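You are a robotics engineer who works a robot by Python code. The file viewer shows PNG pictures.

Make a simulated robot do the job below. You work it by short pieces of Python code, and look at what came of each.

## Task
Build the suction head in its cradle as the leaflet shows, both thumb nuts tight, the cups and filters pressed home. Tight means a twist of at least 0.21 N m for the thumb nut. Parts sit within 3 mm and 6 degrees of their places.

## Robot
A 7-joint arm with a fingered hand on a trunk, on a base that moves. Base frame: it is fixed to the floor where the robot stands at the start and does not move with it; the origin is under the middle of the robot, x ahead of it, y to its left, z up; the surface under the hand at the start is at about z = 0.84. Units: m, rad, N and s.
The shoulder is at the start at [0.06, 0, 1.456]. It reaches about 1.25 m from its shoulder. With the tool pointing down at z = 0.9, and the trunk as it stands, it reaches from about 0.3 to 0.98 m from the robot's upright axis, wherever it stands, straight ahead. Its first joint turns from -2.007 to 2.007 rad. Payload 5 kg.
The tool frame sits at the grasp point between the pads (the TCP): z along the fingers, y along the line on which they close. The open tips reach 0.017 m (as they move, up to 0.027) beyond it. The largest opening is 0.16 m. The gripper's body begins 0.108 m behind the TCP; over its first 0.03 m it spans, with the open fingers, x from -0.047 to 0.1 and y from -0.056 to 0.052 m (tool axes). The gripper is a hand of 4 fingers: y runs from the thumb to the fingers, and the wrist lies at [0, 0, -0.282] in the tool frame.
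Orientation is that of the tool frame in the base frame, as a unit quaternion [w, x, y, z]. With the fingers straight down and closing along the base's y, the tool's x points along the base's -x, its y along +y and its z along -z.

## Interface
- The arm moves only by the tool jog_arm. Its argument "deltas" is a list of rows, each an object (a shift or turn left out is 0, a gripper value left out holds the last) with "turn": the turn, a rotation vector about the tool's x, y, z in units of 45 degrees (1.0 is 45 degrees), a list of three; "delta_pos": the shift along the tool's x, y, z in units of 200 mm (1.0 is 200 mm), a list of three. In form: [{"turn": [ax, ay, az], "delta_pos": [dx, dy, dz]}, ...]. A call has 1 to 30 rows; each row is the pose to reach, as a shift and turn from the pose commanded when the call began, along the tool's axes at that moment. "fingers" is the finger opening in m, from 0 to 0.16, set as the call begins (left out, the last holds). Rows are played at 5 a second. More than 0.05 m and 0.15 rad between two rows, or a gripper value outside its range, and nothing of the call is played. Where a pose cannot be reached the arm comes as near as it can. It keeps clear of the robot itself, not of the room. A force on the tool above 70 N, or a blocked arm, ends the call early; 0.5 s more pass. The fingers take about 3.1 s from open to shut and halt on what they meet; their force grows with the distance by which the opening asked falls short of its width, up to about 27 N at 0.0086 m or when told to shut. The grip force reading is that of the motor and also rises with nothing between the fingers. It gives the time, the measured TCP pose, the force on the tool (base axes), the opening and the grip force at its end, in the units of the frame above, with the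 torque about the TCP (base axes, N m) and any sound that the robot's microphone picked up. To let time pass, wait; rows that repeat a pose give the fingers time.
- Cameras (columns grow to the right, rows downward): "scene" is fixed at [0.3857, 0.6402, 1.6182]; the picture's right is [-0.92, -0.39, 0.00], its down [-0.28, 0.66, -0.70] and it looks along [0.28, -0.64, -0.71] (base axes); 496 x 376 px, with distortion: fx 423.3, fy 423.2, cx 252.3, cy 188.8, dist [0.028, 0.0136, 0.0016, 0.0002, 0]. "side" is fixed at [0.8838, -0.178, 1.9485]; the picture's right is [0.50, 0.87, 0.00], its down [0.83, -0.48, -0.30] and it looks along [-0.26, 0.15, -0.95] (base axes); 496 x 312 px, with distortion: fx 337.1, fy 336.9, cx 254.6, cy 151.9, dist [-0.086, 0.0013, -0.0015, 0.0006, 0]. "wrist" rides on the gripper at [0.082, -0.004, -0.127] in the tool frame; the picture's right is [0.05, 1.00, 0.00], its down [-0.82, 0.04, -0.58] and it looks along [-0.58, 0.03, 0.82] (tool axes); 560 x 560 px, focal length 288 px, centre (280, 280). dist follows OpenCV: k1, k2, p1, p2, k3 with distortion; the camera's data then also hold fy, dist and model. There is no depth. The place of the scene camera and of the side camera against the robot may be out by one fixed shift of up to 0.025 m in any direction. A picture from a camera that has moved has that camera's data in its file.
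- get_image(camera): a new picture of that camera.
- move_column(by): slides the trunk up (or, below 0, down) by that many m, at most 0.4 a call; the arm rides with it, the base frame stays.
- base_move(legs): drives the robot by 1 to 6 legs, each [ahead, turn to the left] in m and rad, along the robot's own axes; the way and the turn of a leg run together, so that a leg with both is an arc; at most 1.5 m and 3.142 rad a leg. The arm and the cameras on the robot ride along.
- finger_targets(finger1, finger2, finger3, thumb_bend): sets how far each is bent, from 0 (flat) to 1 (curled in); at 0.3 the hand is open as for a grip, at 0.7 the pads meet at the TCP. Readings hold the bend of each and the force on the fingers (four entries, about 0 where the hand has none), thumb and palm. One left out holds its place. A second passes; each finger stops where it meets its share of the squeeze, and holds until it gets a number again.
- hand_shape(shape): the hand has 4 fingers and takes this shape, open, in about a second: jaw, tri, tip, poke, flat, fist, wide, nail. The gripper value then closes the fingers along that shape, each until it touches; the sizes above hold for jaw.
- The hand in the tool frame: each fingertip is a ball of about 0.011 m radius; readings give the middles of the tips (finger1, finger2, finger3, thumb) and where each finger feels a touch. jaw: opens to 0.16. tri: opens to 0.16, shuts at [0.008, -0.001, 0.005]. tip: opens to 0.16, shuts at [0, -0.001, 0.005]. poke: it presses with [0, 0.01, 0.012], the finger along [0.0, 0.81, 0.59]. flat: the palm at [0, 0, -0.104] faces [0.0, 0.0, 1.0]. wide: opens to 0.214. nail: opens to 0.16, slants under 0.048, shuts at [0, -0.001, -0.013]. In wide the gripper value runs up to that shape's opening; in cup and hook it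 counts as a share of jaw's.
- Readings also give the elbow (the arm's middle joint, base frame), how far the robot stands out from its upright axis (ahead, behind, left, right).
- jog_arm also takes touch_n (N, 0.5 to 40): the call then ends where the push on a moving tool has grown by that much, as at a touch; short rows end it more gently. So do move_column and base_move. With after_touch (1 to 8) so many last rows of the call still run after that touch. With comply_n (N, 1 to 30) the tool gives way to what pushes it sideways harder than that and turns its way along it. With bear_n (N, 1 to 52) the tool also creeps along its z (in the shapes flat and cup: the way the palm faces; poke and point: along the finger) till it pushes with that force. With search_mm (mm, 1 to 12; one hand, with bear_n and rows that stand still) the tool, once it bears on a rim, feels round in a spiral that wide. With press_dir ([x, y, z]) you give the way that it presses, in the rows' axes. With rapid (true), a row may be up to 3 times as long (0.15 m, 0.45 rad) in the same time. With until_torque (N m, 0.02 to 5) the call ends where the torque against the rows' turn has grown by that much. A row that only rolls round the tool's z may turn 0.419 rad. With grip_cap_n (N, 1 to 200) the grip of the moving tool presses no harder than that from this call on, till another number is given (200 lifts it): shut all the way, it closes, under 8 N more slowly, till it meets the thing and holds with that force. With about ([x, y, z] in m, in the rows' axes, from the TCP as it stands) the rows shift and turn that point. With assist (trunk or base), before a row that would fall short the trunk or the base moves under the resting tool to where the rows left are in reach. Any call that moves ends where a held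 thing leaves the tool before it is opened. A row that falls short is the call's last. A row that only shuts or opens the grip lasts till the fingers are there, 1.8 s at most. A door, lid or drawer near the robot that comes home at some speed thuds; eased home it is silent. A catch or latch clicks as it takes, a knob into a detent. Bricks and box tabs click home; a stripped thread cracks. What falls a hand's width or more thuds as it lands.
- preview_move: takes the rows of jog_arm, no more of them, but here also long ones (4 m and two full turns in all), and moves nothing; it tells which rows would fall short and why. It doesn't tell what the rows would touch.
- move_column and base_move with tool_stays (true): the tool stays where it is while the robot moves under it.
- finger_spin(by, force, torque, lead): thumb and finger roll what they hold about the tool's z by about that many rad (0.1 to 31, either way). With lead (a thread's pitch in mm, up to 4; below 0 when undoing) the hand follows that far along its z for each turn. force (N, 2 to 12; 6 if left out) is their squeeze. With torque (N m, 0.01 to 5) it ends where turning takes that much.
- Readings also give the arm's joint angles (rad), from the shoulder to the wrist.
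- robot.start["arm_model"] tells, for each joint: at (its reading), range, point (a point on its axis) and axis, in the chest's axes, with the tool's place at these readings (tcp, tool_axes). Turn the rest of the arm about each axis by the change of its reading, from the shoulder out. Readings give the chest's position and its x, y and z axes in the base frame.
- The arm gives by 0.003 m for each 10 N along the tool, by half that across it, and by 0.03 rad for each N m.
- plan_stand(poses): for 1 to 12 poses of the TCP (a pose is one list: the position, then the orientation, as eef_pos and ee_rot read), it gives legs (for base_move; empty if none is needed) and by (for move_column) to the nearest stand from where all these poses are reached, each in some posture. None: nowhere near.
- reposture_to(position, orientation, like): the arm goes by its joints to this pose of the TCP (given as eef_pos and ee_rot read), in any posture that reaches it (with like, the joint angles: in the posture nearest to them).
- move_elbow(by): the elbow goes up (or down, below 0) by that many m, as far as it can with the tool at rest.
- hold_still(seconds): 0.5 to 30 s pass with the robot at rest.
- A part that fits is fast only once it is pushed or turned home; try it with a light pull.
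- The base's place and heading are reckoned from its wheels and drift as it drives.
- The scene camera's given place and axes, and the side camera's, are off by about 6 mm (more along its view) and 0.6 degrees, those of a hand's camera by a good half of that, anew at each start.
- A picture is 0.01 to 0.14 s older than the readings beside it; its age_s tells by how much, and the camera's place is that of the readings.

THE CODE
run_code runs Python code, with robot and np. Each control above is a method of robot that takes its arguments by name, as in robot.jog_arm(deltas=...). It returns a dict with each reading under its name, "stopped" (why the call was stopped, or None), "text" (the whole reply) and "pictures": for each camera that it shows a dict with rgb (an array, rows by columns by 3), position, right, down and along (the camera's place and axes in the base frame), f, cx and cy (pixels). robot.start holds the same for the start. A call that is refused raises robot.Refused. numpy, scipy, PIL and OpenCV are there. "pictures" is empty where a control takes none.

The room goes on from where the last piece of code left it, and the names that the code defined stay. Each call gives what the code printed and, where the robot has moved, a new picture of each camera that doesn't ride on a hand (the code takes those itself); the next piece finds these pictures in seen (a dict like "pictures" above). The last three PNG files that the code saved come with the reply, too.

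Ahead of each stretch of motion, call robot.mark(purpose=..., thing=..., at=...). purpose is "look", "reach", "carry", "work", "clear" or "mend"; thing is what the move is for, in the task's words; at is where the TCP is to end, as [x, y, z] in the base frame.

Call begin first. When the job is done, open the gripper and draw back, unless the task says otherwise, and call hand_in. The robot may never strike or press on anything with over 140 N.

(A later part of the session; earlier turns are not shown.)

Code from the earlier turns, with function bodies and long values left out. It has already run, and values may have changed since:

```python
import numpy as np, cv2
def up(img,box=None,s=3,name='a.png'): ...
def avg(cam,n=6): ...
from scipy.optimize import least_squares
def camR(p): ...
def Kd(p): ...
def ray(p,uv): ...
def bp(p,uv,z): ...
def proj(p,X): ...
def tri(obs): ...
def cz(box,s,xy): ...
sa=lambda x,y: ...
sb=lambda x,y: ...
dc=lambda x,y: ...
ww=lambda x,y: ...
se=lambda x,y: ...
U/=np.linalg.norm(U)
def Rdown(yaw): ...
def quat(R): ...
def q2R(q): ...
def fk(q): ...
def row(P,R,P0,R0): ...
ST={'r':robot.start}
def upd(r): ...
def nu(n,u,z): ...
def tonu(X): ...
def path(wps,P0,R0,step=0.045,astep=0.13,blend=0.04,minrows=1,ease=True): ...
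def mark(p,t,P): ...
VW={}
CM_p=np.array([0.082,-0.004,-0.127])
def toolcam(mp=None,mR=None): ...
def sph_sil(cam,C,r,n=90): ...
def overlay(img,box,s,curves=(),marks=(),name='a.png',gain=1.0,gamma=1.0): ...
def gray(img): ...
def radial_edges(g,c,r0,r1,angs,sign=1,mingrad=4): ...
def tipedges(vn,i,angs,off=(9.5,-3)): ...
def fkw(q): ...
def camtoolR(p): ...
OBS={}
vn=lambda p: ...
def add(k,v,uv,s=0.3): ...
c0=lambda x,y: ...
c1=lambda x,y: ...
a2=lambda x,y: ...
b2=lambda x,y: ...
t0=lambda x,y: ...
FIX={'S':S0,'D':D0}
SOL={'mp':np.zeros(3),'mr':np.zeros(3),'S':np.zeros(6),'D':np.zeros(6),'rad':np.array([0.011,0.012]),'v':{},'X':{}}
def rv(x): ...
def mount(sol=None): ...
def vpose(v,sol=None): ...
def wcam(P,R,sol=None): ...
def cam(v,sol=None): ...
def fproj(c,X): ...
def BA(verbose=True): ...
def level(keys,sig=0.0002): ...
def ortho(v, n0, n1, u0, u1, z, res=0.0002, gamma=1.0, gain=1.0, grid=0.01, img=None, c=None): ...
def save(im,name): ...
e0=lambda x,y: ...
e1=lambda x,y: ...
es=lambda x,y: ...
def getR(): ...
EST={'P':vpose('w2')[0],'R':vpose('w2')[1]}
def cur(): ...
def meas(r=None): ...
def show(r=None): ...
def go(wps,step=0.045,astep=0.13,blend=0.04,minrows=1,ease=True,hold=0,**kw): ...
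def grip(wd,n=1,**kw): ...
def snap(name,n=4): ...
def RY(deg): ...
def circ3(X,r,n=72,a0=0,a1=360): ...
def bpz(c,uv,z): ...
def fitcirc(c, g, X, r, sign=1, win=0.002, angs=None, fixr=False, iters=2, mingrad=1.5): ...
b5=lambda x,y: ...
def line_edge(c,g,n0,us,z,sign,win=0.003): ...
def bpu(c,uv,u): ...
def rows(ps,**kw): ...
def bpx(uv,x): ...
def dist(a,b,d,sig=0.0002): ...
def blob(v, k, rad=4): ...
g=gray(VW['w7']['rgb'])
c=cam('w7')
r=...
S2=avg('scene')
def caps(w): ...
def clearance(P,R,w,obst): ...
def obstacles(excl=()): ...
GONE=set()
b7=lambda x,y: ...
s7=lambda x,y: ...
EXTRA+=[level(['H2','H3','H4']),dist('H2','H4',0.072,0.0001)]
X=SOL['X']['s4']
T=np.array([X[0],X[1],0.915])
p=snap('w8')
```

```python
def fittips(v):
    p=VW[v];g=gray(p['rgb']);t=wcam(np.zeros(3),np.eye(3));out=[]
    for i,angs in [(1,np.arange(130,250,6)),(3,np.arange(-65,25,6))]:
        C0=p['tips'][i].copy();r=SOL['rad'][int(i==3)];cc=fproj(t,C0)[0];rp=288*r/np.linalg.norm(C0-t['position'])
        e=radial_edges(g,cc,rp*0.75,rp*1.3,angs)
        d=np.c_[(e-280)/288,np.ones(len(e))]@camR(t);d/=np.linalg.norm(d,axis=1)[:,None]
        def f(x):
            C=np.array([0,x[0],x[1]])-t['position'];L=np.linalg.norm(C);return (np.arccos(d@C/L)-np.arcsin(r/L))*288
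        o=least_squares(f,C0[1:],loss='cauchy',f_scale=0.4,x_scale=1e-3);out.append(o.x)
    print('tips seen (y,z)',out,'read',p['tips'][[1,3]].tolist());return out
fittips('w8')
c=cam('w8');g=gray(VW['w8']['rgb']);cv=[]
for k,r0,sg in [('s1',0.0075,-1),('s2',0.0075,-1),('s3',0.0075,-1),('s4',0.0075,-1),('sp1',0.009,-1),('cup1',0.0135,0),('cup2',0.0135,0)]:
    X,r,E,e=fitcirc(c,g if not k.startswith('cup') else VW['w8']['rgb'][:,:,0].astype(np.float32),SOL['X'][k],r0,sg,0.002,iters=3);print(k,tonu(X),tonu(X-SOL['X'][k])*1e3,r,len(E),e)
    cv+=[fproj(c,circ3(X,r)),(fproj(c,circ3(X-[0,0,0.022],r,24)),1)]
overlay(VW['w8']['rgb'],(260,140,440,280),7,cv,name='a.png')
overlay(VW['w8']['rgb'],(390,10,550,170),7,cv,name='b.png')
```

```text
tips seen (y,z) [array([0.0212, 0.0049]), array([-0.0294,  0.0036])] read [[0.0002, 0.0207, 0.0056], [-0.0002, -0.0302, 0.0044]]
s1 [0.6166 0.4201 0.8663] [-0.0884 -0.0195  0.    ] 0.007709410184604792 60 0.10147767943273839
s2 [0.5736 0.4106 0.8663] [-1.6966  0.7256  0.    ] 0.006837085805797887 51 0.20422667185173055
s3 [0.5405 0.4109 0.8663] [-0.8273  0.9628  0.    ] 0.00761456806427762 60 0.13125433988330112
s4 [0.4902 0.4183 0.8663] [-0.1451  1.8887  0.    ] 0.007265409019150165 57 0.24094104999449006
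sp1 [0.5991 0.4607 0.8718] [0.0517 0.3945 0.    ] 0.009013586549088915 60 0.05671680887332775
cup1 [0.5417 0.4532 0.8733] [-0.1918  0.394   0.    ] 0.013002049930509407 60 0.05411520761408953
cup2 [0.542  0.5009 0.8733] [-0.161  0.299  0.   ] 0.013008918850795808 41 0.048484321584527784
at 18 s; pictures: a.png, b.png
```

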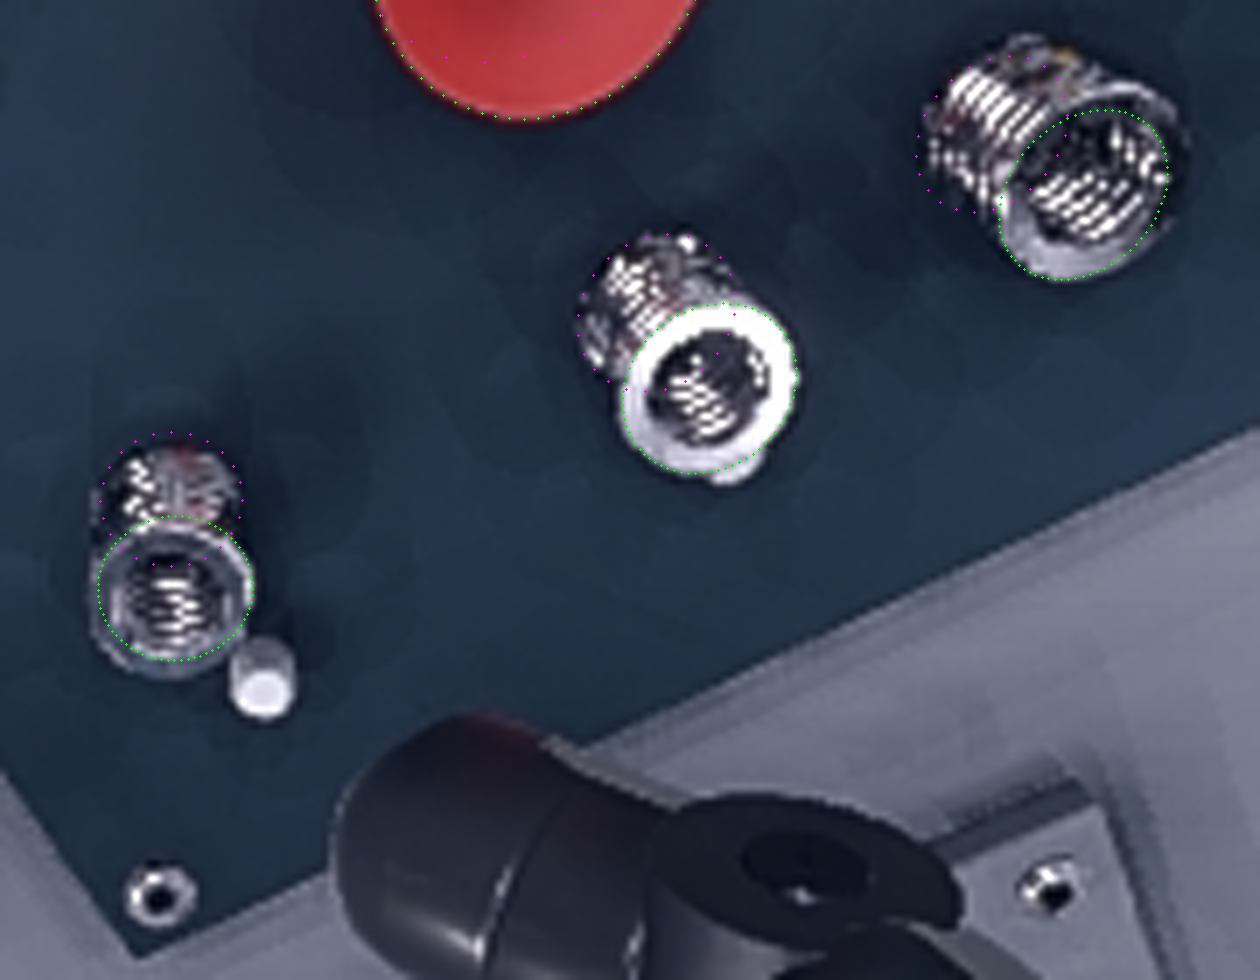

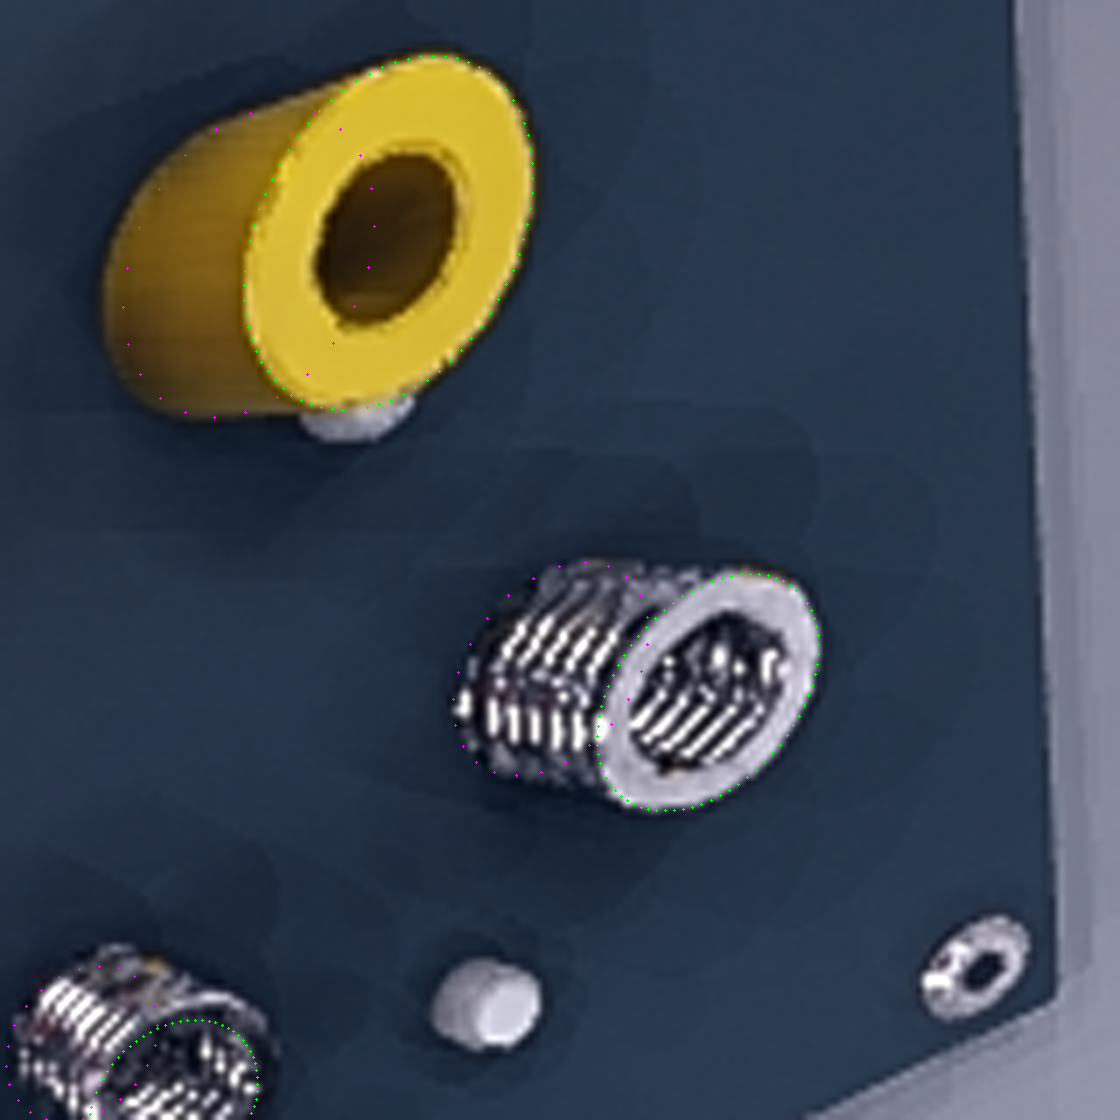

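```python
a8=lambda x,y:cz((260,140),7,(x,y)); b8=lambda x,y:cz((390,10),7,(x,y))
c=cam('w8')
for k,r0,sg in [('s1',0.0075,-1),('s3',0.0075,-1),('sp1',0.009,-1),('cup1',0.0135,0),('cup2',0.0135,0)]:
    X,r,E,e=fitcirc(c,g if not k.startswith('cup') else VW['w8']['rgb'][:,:,0].astype(np.float32),SOL['X'][k],r0,sg,0.002,iters=3);add(k,'w8',fproj(c,X)[0],0.25)
add('s4','w8',a8(172,601),.3);add('s2','w8',a8(1095,181),.3);add('tA2','w8',a8(160,897),.3);add('cr_a','w8',a8(1051,890),.3);add('tA1','w8',b8(978,967),.3);add('cr_b','w8',ww(641,609),.4)
for k in ['s1','s2','s3','s4','cup1','cup2','cup3','cup4']: OBS[k]=[(v,uv,s if v not in FIX else 0.6) for v,uv,s in OBS[k]]
BA(False);print(SOL['v']['w8'])
for k in ['H2','H3','H4','s1','s2','s3','s4','sp1','cup1','tA1','cr_a']: print(k,tonu(SOL['X'][k]))
c=cam('w8')
overlay(VW['w8']['rgb'],(260,140,440,280),7,[fproj(c,circ3(SOL['X'][k],0.0076)) for k in ['s2','s3','s4']]+[(fproj(c,circ3(SOL['X'][k]-[0,0,.022],0.0076)),1) for k in ['s2','s3','s4']],name='a.png')
```

```text
cost 69.2 n 602 mount mm [-1.29   -4.2666 -0.311 ] +- [0.4796 0.5343 0.6544] deg [ 0.0092 -0.162   0.0594] +- [0.0955 0.0879 0.1063] rad [0.0105 0.0122]
[-0.     -0.0002  0.0002 -0.      0.0001  0.    ]
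H2 [0.5146 0.1404 0.881 ]
H3 [0.5147 0.1765 0.8809]
H4 [0.5149 0.2125 0.8809]
s1 [0.6167 0.4199 0.8666]
s2 [0.575  0.4112 0.8665]
s3 [0.5406 0.4107 0.8665]
s4 [0.4896 0.4172 0.8666]
sp1 [0.5994 0.4605 0.8718]
cup1 [0.5419 0.4529 0.8732]
tA1 [0.6455 0.3768 0.8462]
cr_a [0.5549 0.3277 0.848 ]
at 18 s; pictures: a.png
```

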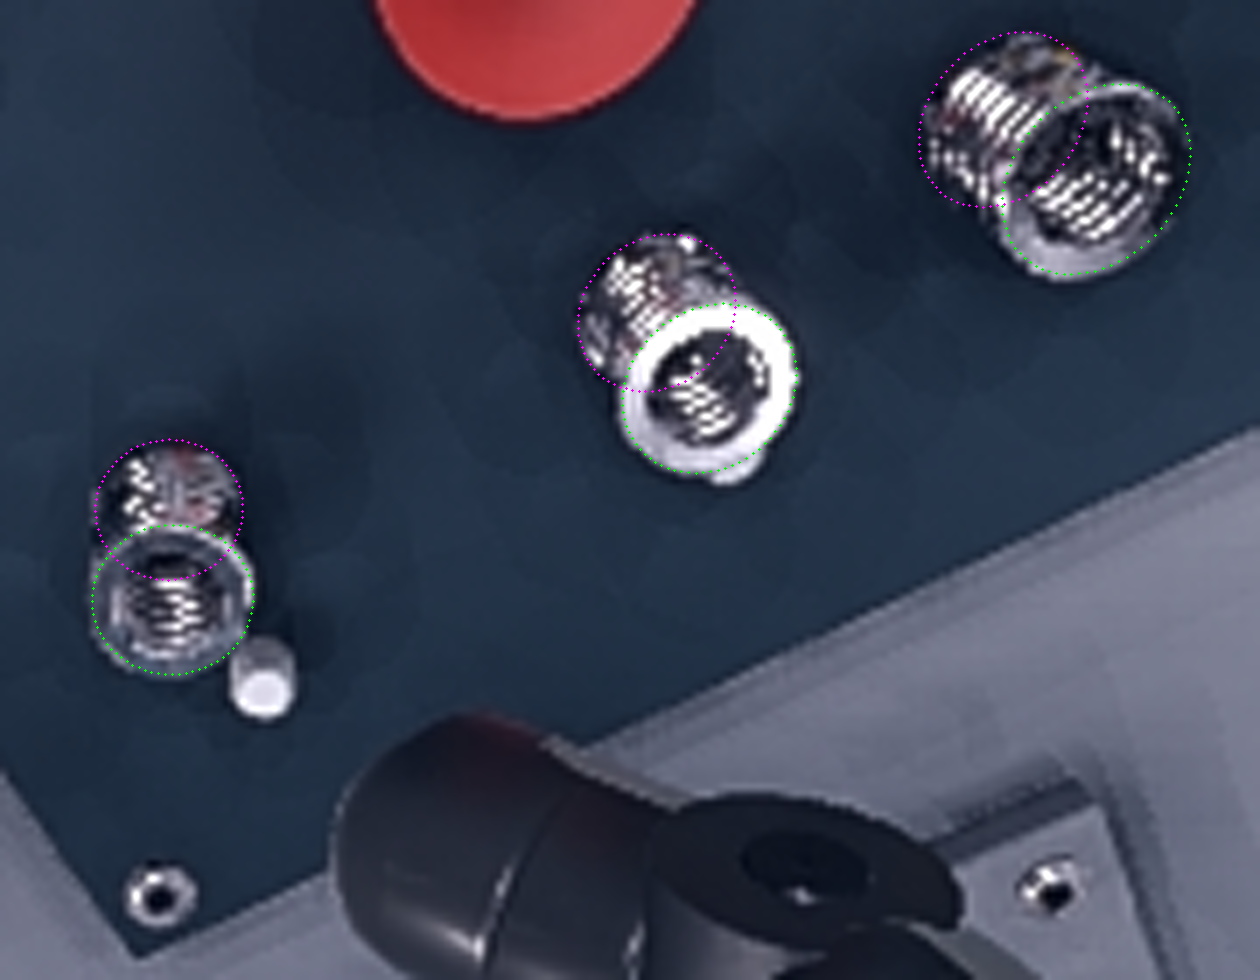

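```python
def tcp_for(X,R,z,off=(0,-0.003,0)):
    P=np.array([X[0],X[1],z])-R@np.array([off[0],off[1],0]);P[2]=z;return P
R=RY(-33);T=tcp_for(SOL['X']['s4'],R,0.8662)
print(clearance(T,R,0.029,obstacles(['s4'])))
go([(T,R)],step=0.02)
p=snap('w9')
grip(0.0,grip_cap_n=8);print(ST['r']['fingertips'])
p=snap('w10')
c=cam('w9');X=SOL['X']['s4']
a=overlay(VW['w9']['rgb'],(220,210,350,320),7,[fproj(c,circ3(X,0.0076)),(fproj(c,circ3(X-[0,0,.022],0.0076)),1)],name='a.png',gamma=0.7)
c=cam('w10')
a=overlay(VW['w10']['rgb'],(220,210,350,320),7,[fproj(c,circ3(X,0.0076)),(fproj(c,circ3(X-[0,0,.022],0.0076)),1)],name='b.png',gamma=0.7)
```

```text
(np.float64(0.005895523022473134), 's3', 0)
t 19.2 est [0.4921 0.4156 0.8662] eef-est [ 0.6  3.1 -0.8] fk-est [ 1.3  0.3 -4.4] rot [  0.   0. -33.] F [0.3 1.1 0.4] T [-0.02  0.01  0.01] w 0.0284 gf 0.1 ff [0.1, 0.0, 0.0, 0.0, 0.0, 0.0] stop None
   trunk [-0.814, 0.176]
w9 cam-est [ 2.1  3.7 -0.5] Rerr deg [ 0.   -0.34 -0.04]
t 20.9 est [0.4921 0.4156 0.8662] eef-est [ 0.7  3.  -0.7] fk-est [ 1.   1.  -4.2] rot [  0.   0. -33.] F [0.3 0.3 0. ] T [-0.02  0.01 -0.01] w 0.01 gf 7.5 ff [0.1, 6.9, 0.1, 0.1, 7.0, 0.0] stop None
   > mean force: [0.2, 0.08, 0.12]
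   > touch: [-, [0.0012, 0.0055, 0.0057], -, [-0.0015, -0.0091, 0.0043]]
   trunk [-0.814, 0.176]
[[0.0306, 0.1094, -0.0029], [0.0, 0.0138, 0.0064], [-0.0297, 0.1087, -0.0034], [0.0001, -0.0192, 0.0033]]
w10 cam-est [ 2.2  3.6 -0.4] Rerr deg [ 0.03 -0.36 -0.04]
at 21 s; pictures: scene, side, a.png, b.png
```

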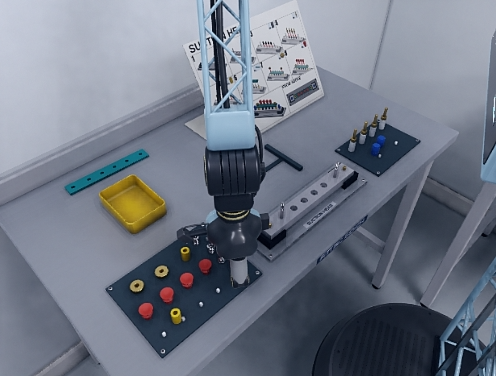

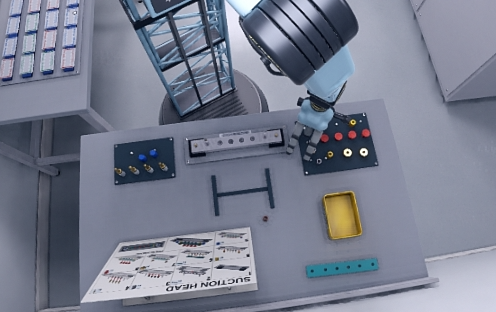

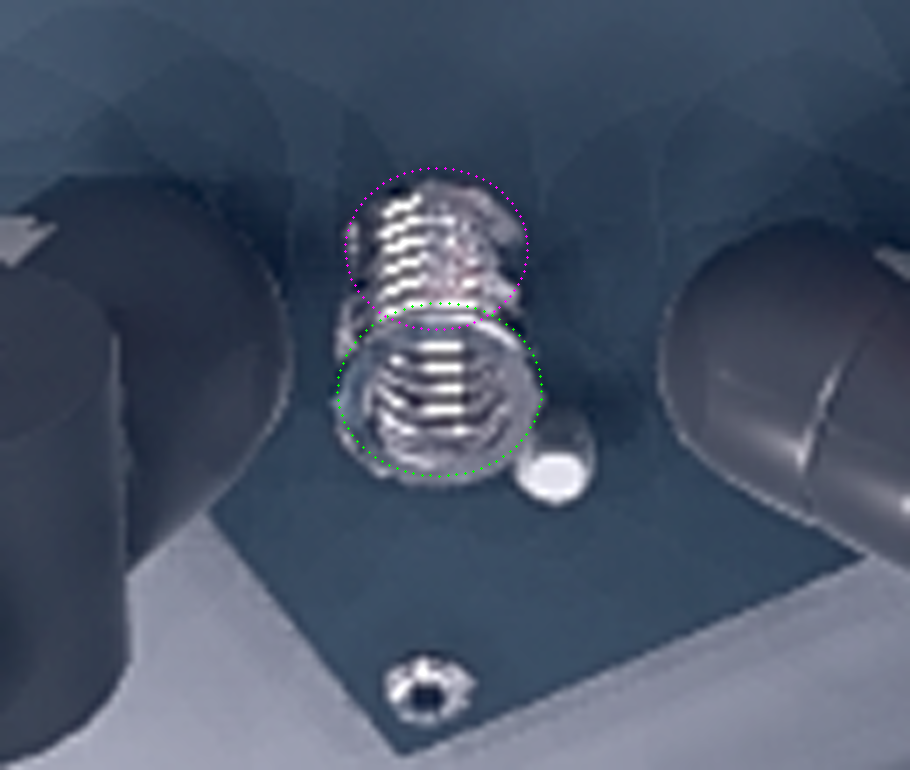

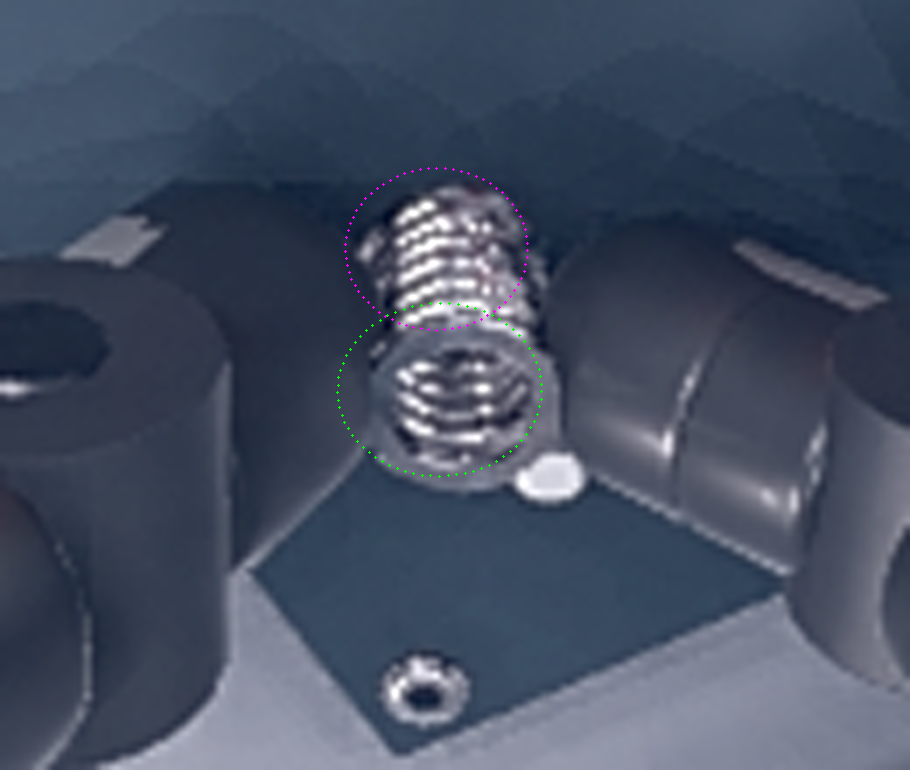

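```python
GONE.add('s4')
SOL['X']['H1']=SOL['X']['H2']+(SOL['X']['H2']-SOL['X']['H4'])/2
Rp=RY(-0.2);T=tcp_for(SOL['X']['H1'],Rp,0.909,(0,-0.0015));mark('carry','spring into bore 1',T-[0,0,0.011])
P,R=cur()
go([(np.r_[P[:2],0.965],RY(-28)),(np.r_[T[:2]+0.02*U[:2],0.968],Rp),(T,Rp)],blend=0.04,step=0.045,hold=1)
p=snap('w11');print(ST['r']['fingertips'])
c=cam('w11')
overlay(p['rgb'],(0,0,560,560),2,[fproj(c,circ3(SOL['X'][k],0.00845)) for k in ['H1','H2','H3','H4']],name='a.png',gamma=0.7)
overlay(p['rgb'],(240,210,330,300),12,[fproj(c,circ3(SOL['X'][k],0.00845)) for k in ['H1']],name='b.png',gamma=0.7)
print(fproj(cam('w9'),SOL['X']['tA2']),cz((220,210),7,(427,692)))
```

```text
t 24.1 est [0.5159 0.1044 0.909 ] eef-est [-0.   2.  -0.3] fk-est [ 0.6  0.1 -2.6] rot [ 0.   0.  -0.2] F [0.  0.  0.9] T [ 0.03 -0.02 -0.02] w 0.0109 gf 7.4 ff [0.0, 6.9, 0.1, 0.1, 6.9, 0.0] stop None
   > touch: [-, [0.0011, 0.0058, 0.0067], -, [-0.0015, -0.0086, 0.0041]]
   trunk [-0.814, 0.176]
w11 cam-est [-0.6  1.4 -0.1] Rerr deg [-0.26 -0.43 -0.2 ]
[[0.0296, 0.0993, 0.0033], [0.0, 0.0138, 0.0064], [-0.0304, 0.099, 0.0028], [0.0007, -0.0192, 0.0033]]
[[280.573  307.6317]] (280.57142857142856, 308.42857142857144)
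at 24 s; pictures: scene, side, a.png, b.png
```

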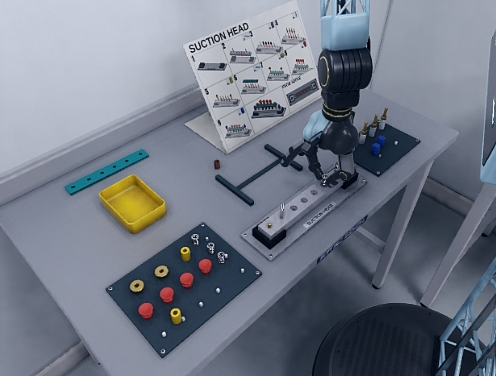

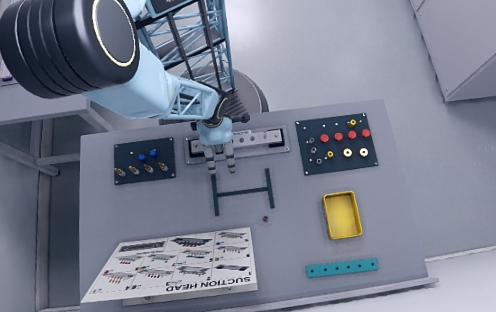

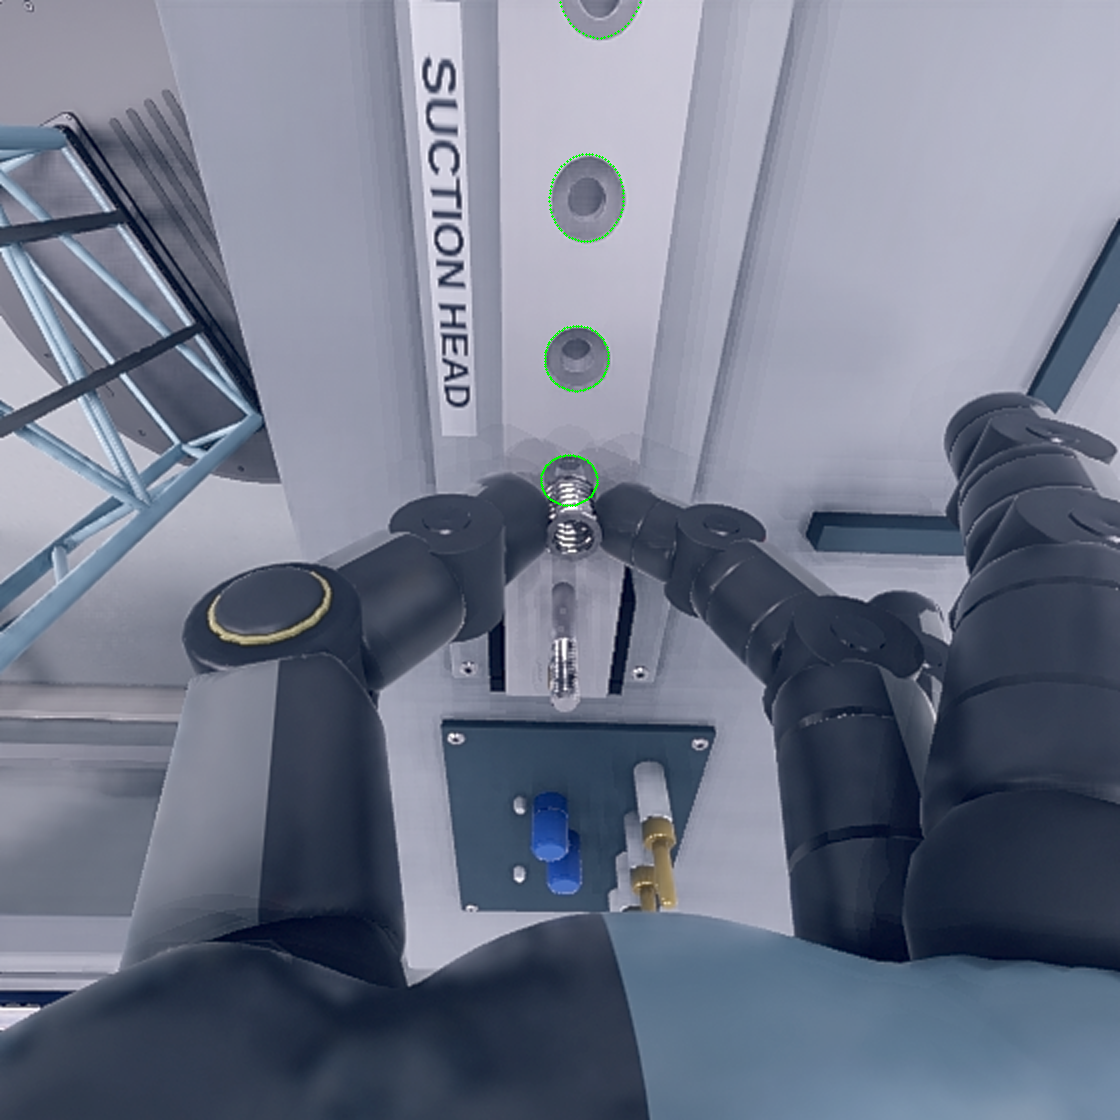

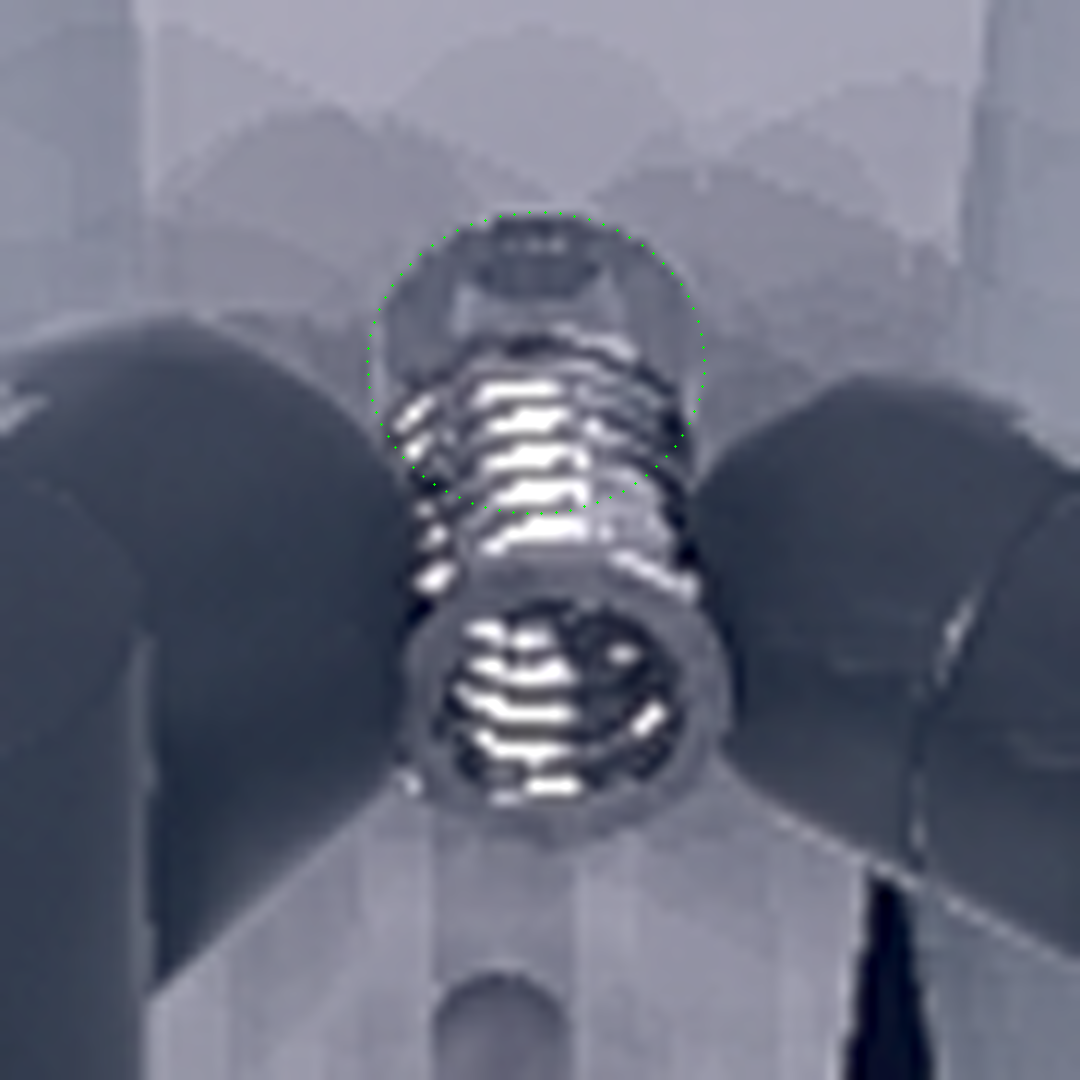

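```python
def locate(v,ks,r=0.00845,angs=None,sign=1,prior=0.0006,verbose=True):
    # camera place from known horizontal circles
    g=gray(VW[v]['rgb']);SOL['v'][v]=np.zeros(6);c=cam(v);o=[]
    for k in ks:
        a=angs.get(k) if isinstance(angs,dict) else angs
        X,rr,E,e=fitcirc(c,g,SOL['X'][k],r,sign,0.002,angs=a,fixr=a is not None,iters=3)
        if len(E)>=8: o.append((k,fproj(c,X)[0]))
        if verbose: print(' ',k,np.round(tonu(X-SOL['X'][k])*1e3,2),round(rr*1e3,2),len(E),round(e,2))
    def f(d):
        cc=dict(c);cc['position']=c['position']+d
        return np.r_[np.concatenate([(fproj(cc,SOL['X'][k])[0]-uv)/0.25 for k,uv in o]),d/prior]
    d=least_squares(f,np.zeros(3),x_scale=1e-3).x;SOL['v'][v]=np.r_[d,0,0,0];print('locate',v,'d mm',np.round(tonu(d)*1e3,2));return d
d=locate('w11',['H1','H2','H3','H4'],angs={'H1':np.arange(20,165,6),'H4':np.arange(190,350,6)})
c=cam('w11');P,R=vpose('w11')
z12=lambda x,y:cz((240,210),12,(x,y))
top=bpz(c,z12(565,700),P[2]+0.0008)[0]
E=bpz(c,np.array([z12(*q) for q in [(390,425),(425,385),(480,342),(545,326),(610,335),(660,380),(690,440)]]),P[2]-0.0212)
o=least_squares(lambda x:np.linalg.norm(E[:,:2]-x,axis=1)-0.0075,top[:2],x_scale=1e-3);bot=np.r_[o.x,P[2]-0.0212]
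print('top',tonu(top-SOL['X']['H1'])*1e3,'bot',tonu(bot-SOL['X']['H1'])*1e3,'tool',R.T@(top-P)*1e3,R.T@(bot-P)*1e3)
overlay(VW['w11']['rgb'],(240,210,330,300),12,[fproj(c,circ3(top,0.0075)),(fproj(c,circ3(bot,0.0075)),1),(fproj(c,circ3(SOL['X']['H1'],0.00845)),2)],name='b.png',gamma=0.7)
```

```text
H1 [ 0.18 -0.12  0.  ] 8.45 25 0.09
  H2 [ 0.22 -0.26  0.  ] 8.43 60 0.05
  H3 [ 0.32 -0.34  0.  ] 8.4 60 0.05
  H4 [ 0.17 -0.32  0.  ] 8.45 22 0.05
locate w11 d mm [-0.23  0.3   0.19]
top [ 0.5644 -0.7519 29.0007] bot [ 0.0048 -1.5144  7.0007] tool [-1.054  -0.6937 -0.8005] [-1.7218 -1.4131 21.1979]
at 24 s; pictures: b.png
```

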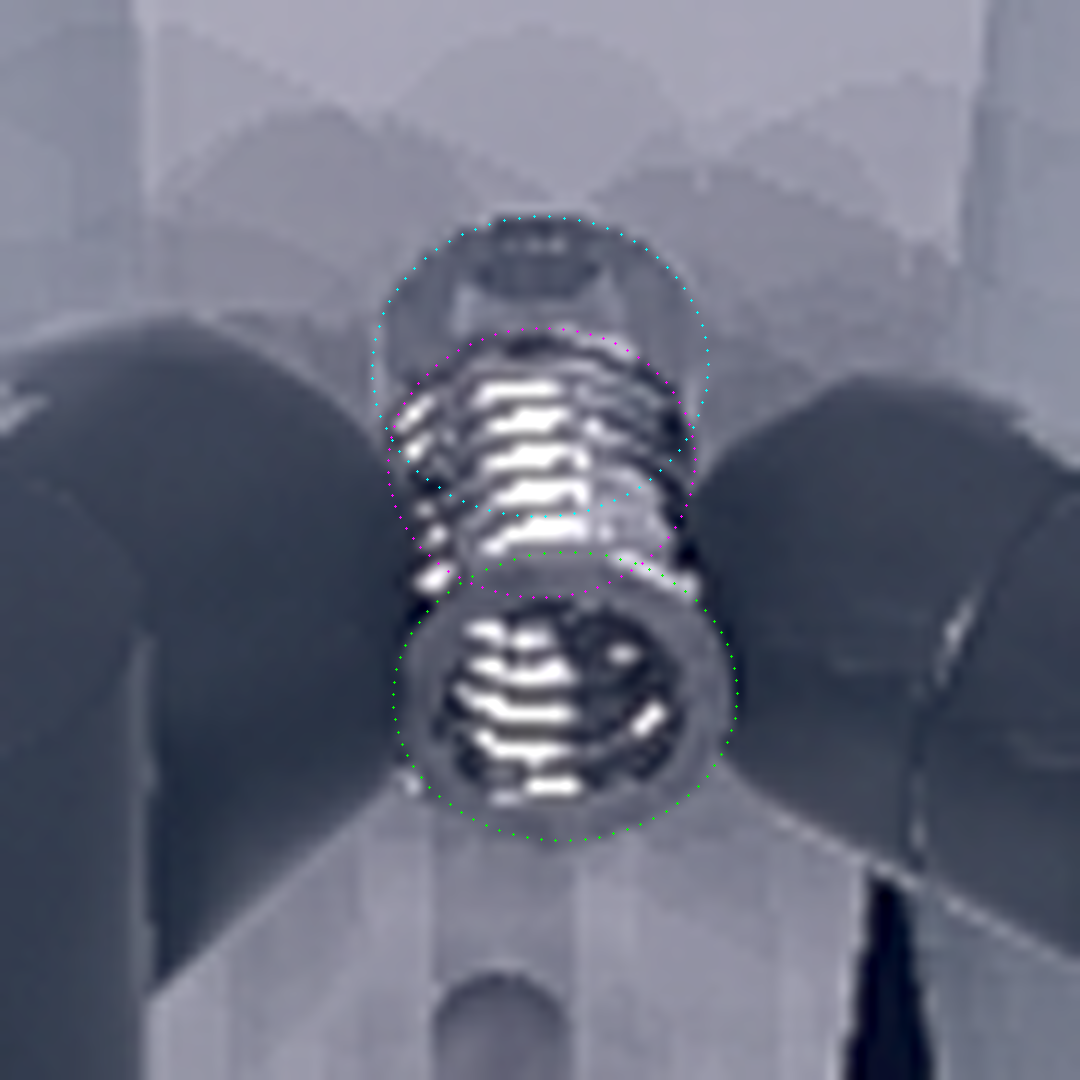

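```python
def down(P,R,zs,**kw):
    ps=[(np.r_[P[:2],z],R) for z in zs]
    r=rows(ps,**kw)
    if r['stopped']:
        EST['P']=np.r_[P[:2],r['eef_pos'][2]]
    return r
def camz():
    p=robot.get_image(camera='wrist')['pictures']['wrist'];return p['position'][2]-(camtoolR(p)@CM_p)[2]
P,R=cur();P=P+nu(-0.0001,0.0011,0)
r=down(P,R,[0.907,0.905,0.903,0.9015,0.900,0.8987,0.8976],touch_n=3)
p=snap('w12');print(ST['r']['fingertips'])
d=locate('w12',['H2','H3'])
c=cam('w12');H=SOL['X']['H1']
overlay(p['rgb'],(240,210,330,300),12,[(fproj(c,circ3(H,0.00845)),2),fproj(c,circ3(H+[0,0,0.017],0.0075))],name='b.png',gamma=0.7)
```

```text
t 26.1 est [0.5172 0.1091 0.9007] eef-est [0. 0. 0.] fk-est [ 0.4 -3.3 -2.4] rot [ 0.   0.  -0.2] F [-0.1  0.4  1.2] T [-0.02  0.04  0.01] w 0.0112 gf 7.5 ff [0.0, 7.3, 0.0, 0.0, 8.1, 0.1] stop stopped in row 7: the force on the tool changed by as much as was asked; the commanded pose now lies on the row's line, as far along as the tool got
   > touch: [-, [0.001, 0.0066, 0.0058], -, [-0.0005, -0.0102, 0.005]]
   > stopped in row 7: the force on the tool changed by as much as was asked; the commanded pose now lies on the row's line, as far along as the tool got
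   trunk [-0.813, 0.177]
w12 cam-est [ 2.4  3.3 -0.5] Rerr deg [-0.27 -0.46 -0.2 ]
[[0.0296, 0.0993, 0.0033], [0.0, 0.0138, 0.0064], [-0.0304, 0.099, 0.0028], [0.0007, -0.0192, 0.0033]]
  H2 [-0.77 -0.72  0.  ] 8.41 60 0.06
  H3 [-0.7  -0.77  0.  ] 8.44 60 0.05
locate w12 d mm [0.71 0.74 0.04]
at 26 s; pictures: scene, side, b.png
```

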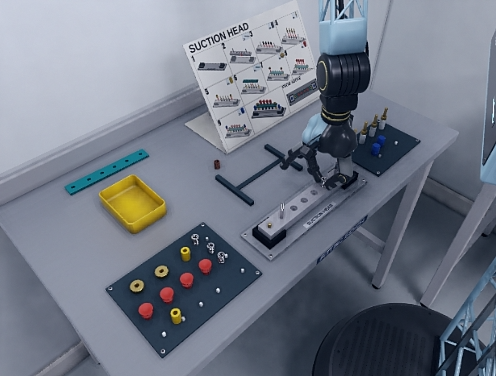

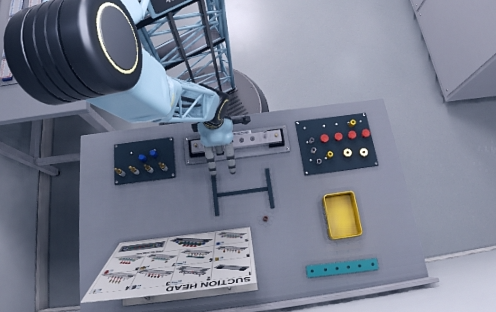

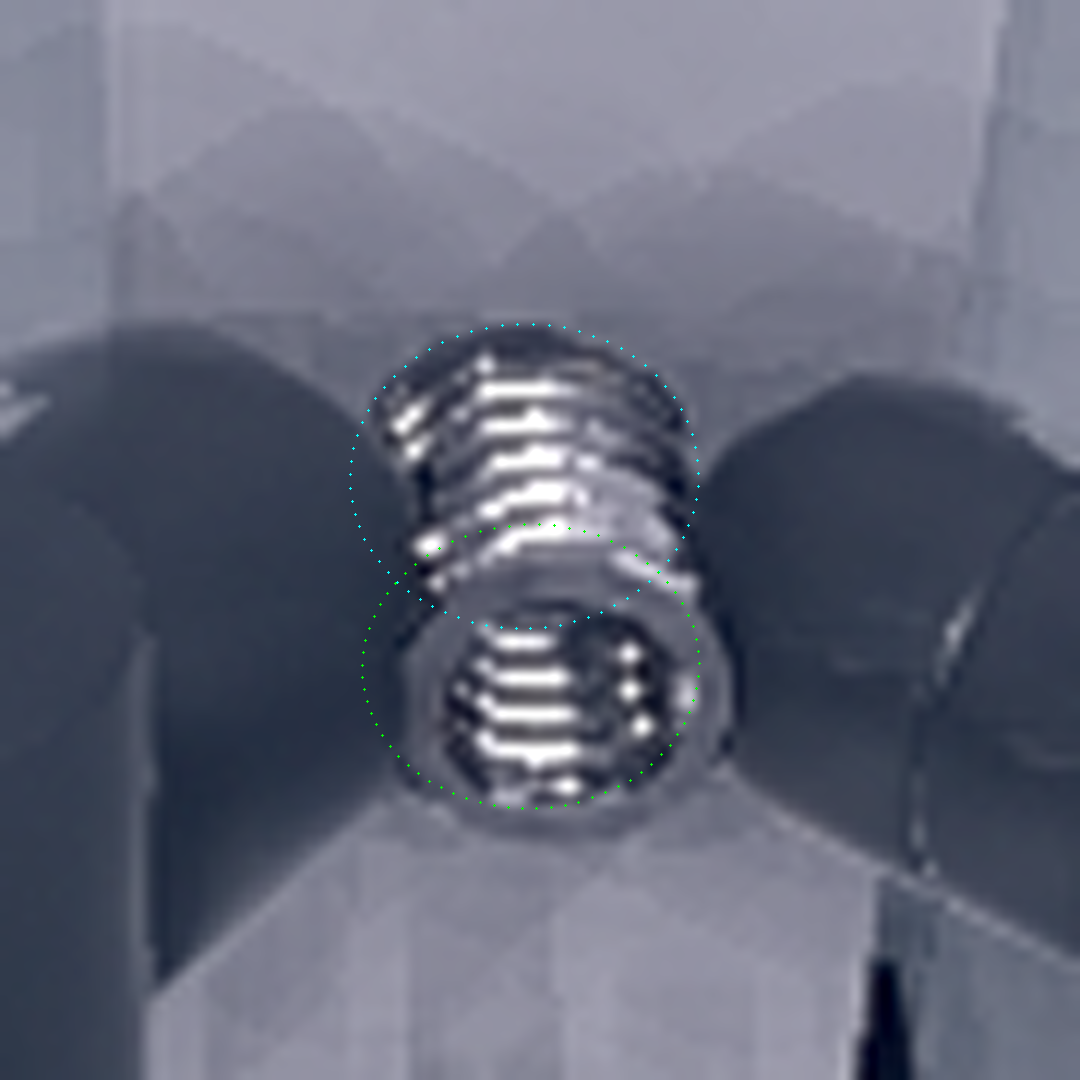

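```python
P,R=cur();P=P+nu(-0.0011,-0.0002,0)
r=down(P,R,[0.9008,0.9003,0.8993,0.8983,0.8975],touch_n=3)
p=snap('w13')
d=locate('w13',['H2','H3'])
c=cam('w13');H=SOL['X']['H1']
overlay(p['rgb'],(240,210,330,300),12,[(fproj(c,circ3(H,0.00845)),2),fproj(c,circ3(H+[0,0,0.017],0.0075))],name='b.png',gamma=0.7)
```

```text
t 27.4 est [0.5153 0.108  0.8998] eef-est [0. 0. 0.] fk-est [ 0.9 -2.2 -2. ] rot [ 0.   0.  -0.2] F [0.5 0.3 1.3] T [-0.02  0.01 -0.03] w 0.0113 gf 8.1 ff [0.1, 8.1, 0.0, 0.1, 7.7, 0.0] stop stopped in row 4: the force on the tool changed by as much as was asked; the commanded pose now lies on the row's line, as far along as the tool got
   > touch: [-, [0.0004, 0.0059, 0.0068], -, [-0.0001, -0.0087, 0.0045]]
   > stopped in row 4: the force on the tool changed by as much as was asked; the commanded pose now lies on the row's line, as far along as the tool got
   trunk [-0.813, 0.177]
w13 cam-est [1.8 2.  0.6] Rerr deg [-0.22 -0.46 -0.16]
  H2 [-0.56 -0.74  0.  ] 8.37 60 0.06
  H3 [-0.5  -0.97  0.  ] 8.38 60 0.05
locate w13 d mm [0.5  0.93 0.36]
at 27 s; pictures: scene, side, b.png
```

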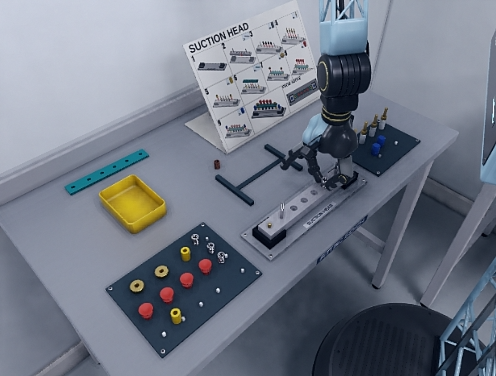

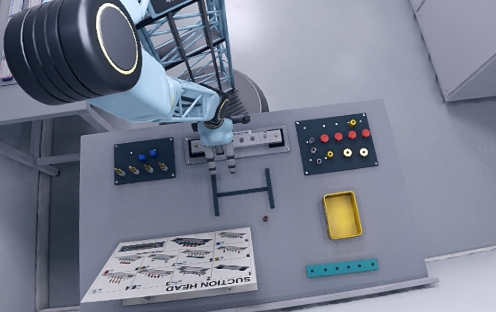

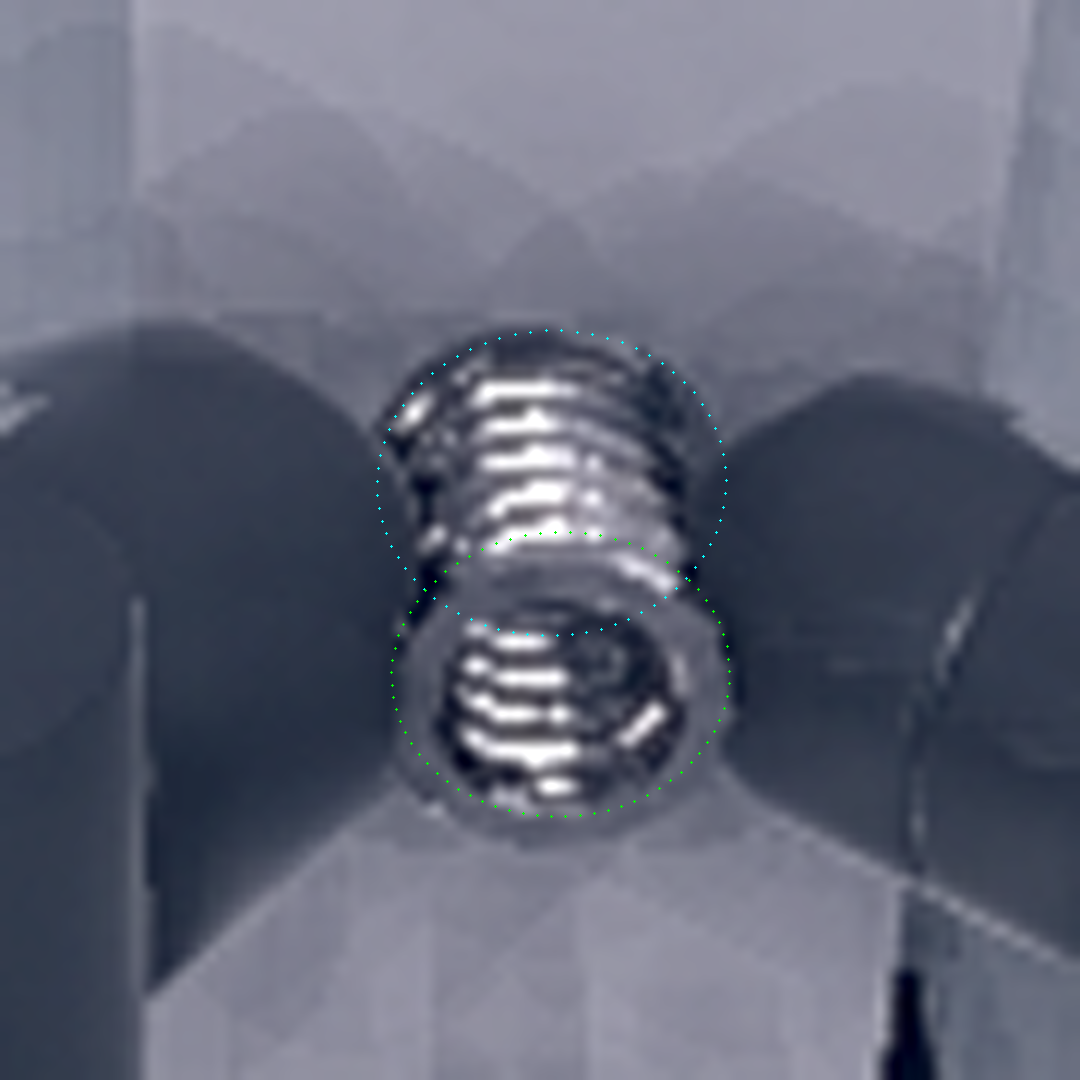

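```python
tcm=wcam(np.zeros(3),np.eye(3))
for nm,q in [('f2 corner',(870,375)),('f2 edge',(1010,402)),('thumb corner',(185,320)),('thumb edge',(30,352))]:
    print(nm,[np.round(bpx(z12(*q),x)*1e3,1).tolist() for x in (0.002,0.004,0.006,0.008)])
p=avg('wrist',10)
overlay(p['rgb'],(215,215,365,305),8,[sph_sil(tcm,VW['w13']['tips'][1],0.0105),sph_sil(tcm,VW['w13']['tips'][3],0.0122)],name='a.png',gamma=0.55,gain=1.5)
S=avg('scene',10);overlay(S['rgb'],(290,150,350,205),16,name='b.png',gamma=0.7)
print(ST['r']['text'])
```

```text
f2 corner [[2.0, 14.7, 25.1], [4.0, 14.1, 21.3], [6.0, 13.5, 17.4], [8.0, 12.9, 13.5]]
f2 edge [[2.0, 21.3, 23.0], [4.0, 20.6, 19.1], [6.0, 19.8, 15.3], [8.0, 19.1, 11.5]]
thumb corner [[2.0, -19.3, 27.7], [4.0, -19.0, 23.8], [6.0, -18.7, 19.8], [8.0, -18.4, 15.9]]
thumb edge [[2.0, -26.5, 23.5], [4.0, -26.0, 19.7], [6.0, -25.6, 15.9], [8.0, -25.1, 12.0]]
t: 27.4
eef_pos: [0.5173, -0.0982, 0.8998]
ee_rot: [0.004, 0.834, 0.552, 0.001]
contact_force: [0.6, 0.1, 1.3]
torque: [-0.01, 0.02, -0.03]
gripper_width: 0.0113
gripper_force: 8.1
shape: tip
bend: [0.23, 0.69, 0.23, 0.66]
finger forces: [0.1, 8.1, 0.0, 0.1, 7.7, 0.0]
fingertips: [[0.0296, 0.0993, 0.0033], [0.0005, 0.013, 0.0055], [-0.0304, 0.099, 0.0028], [0.0007, -0.0192, 0.0033]]
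touch: [-, [0.0004, 0.0059, 0.0068], -, [-0.0001, -0.0087, 0.0045]]
joint angles: [0.559, 1.168, 0.243, 2.365, 0.546, -0.447, -0.565]
elbow: [0.589, -0.2411, 1.6159]
joints allow a turn about the tool's z of: [4.189, -4.887]
trunk travel left (down, up): [-0.813, 0.177]
robot x, y, heading: [0.1203, -0.0018, 0.001]
stands out: [0.556, 0.31, 0.35, 0.35]
chest position: [0.1212, 0.0014, 1.4576]
chest axes: [[1.0, -0.0002, -0.0001], [0.0002, 1.0, 0.0], [0.0001, 0.0, 1.0]]
stopped in row 4: the force on the tool changed by as much as was asked; the commanded pose now lies on the row's line, as far along as the tool got
at 27 s; pictures: a.png, b.png
```

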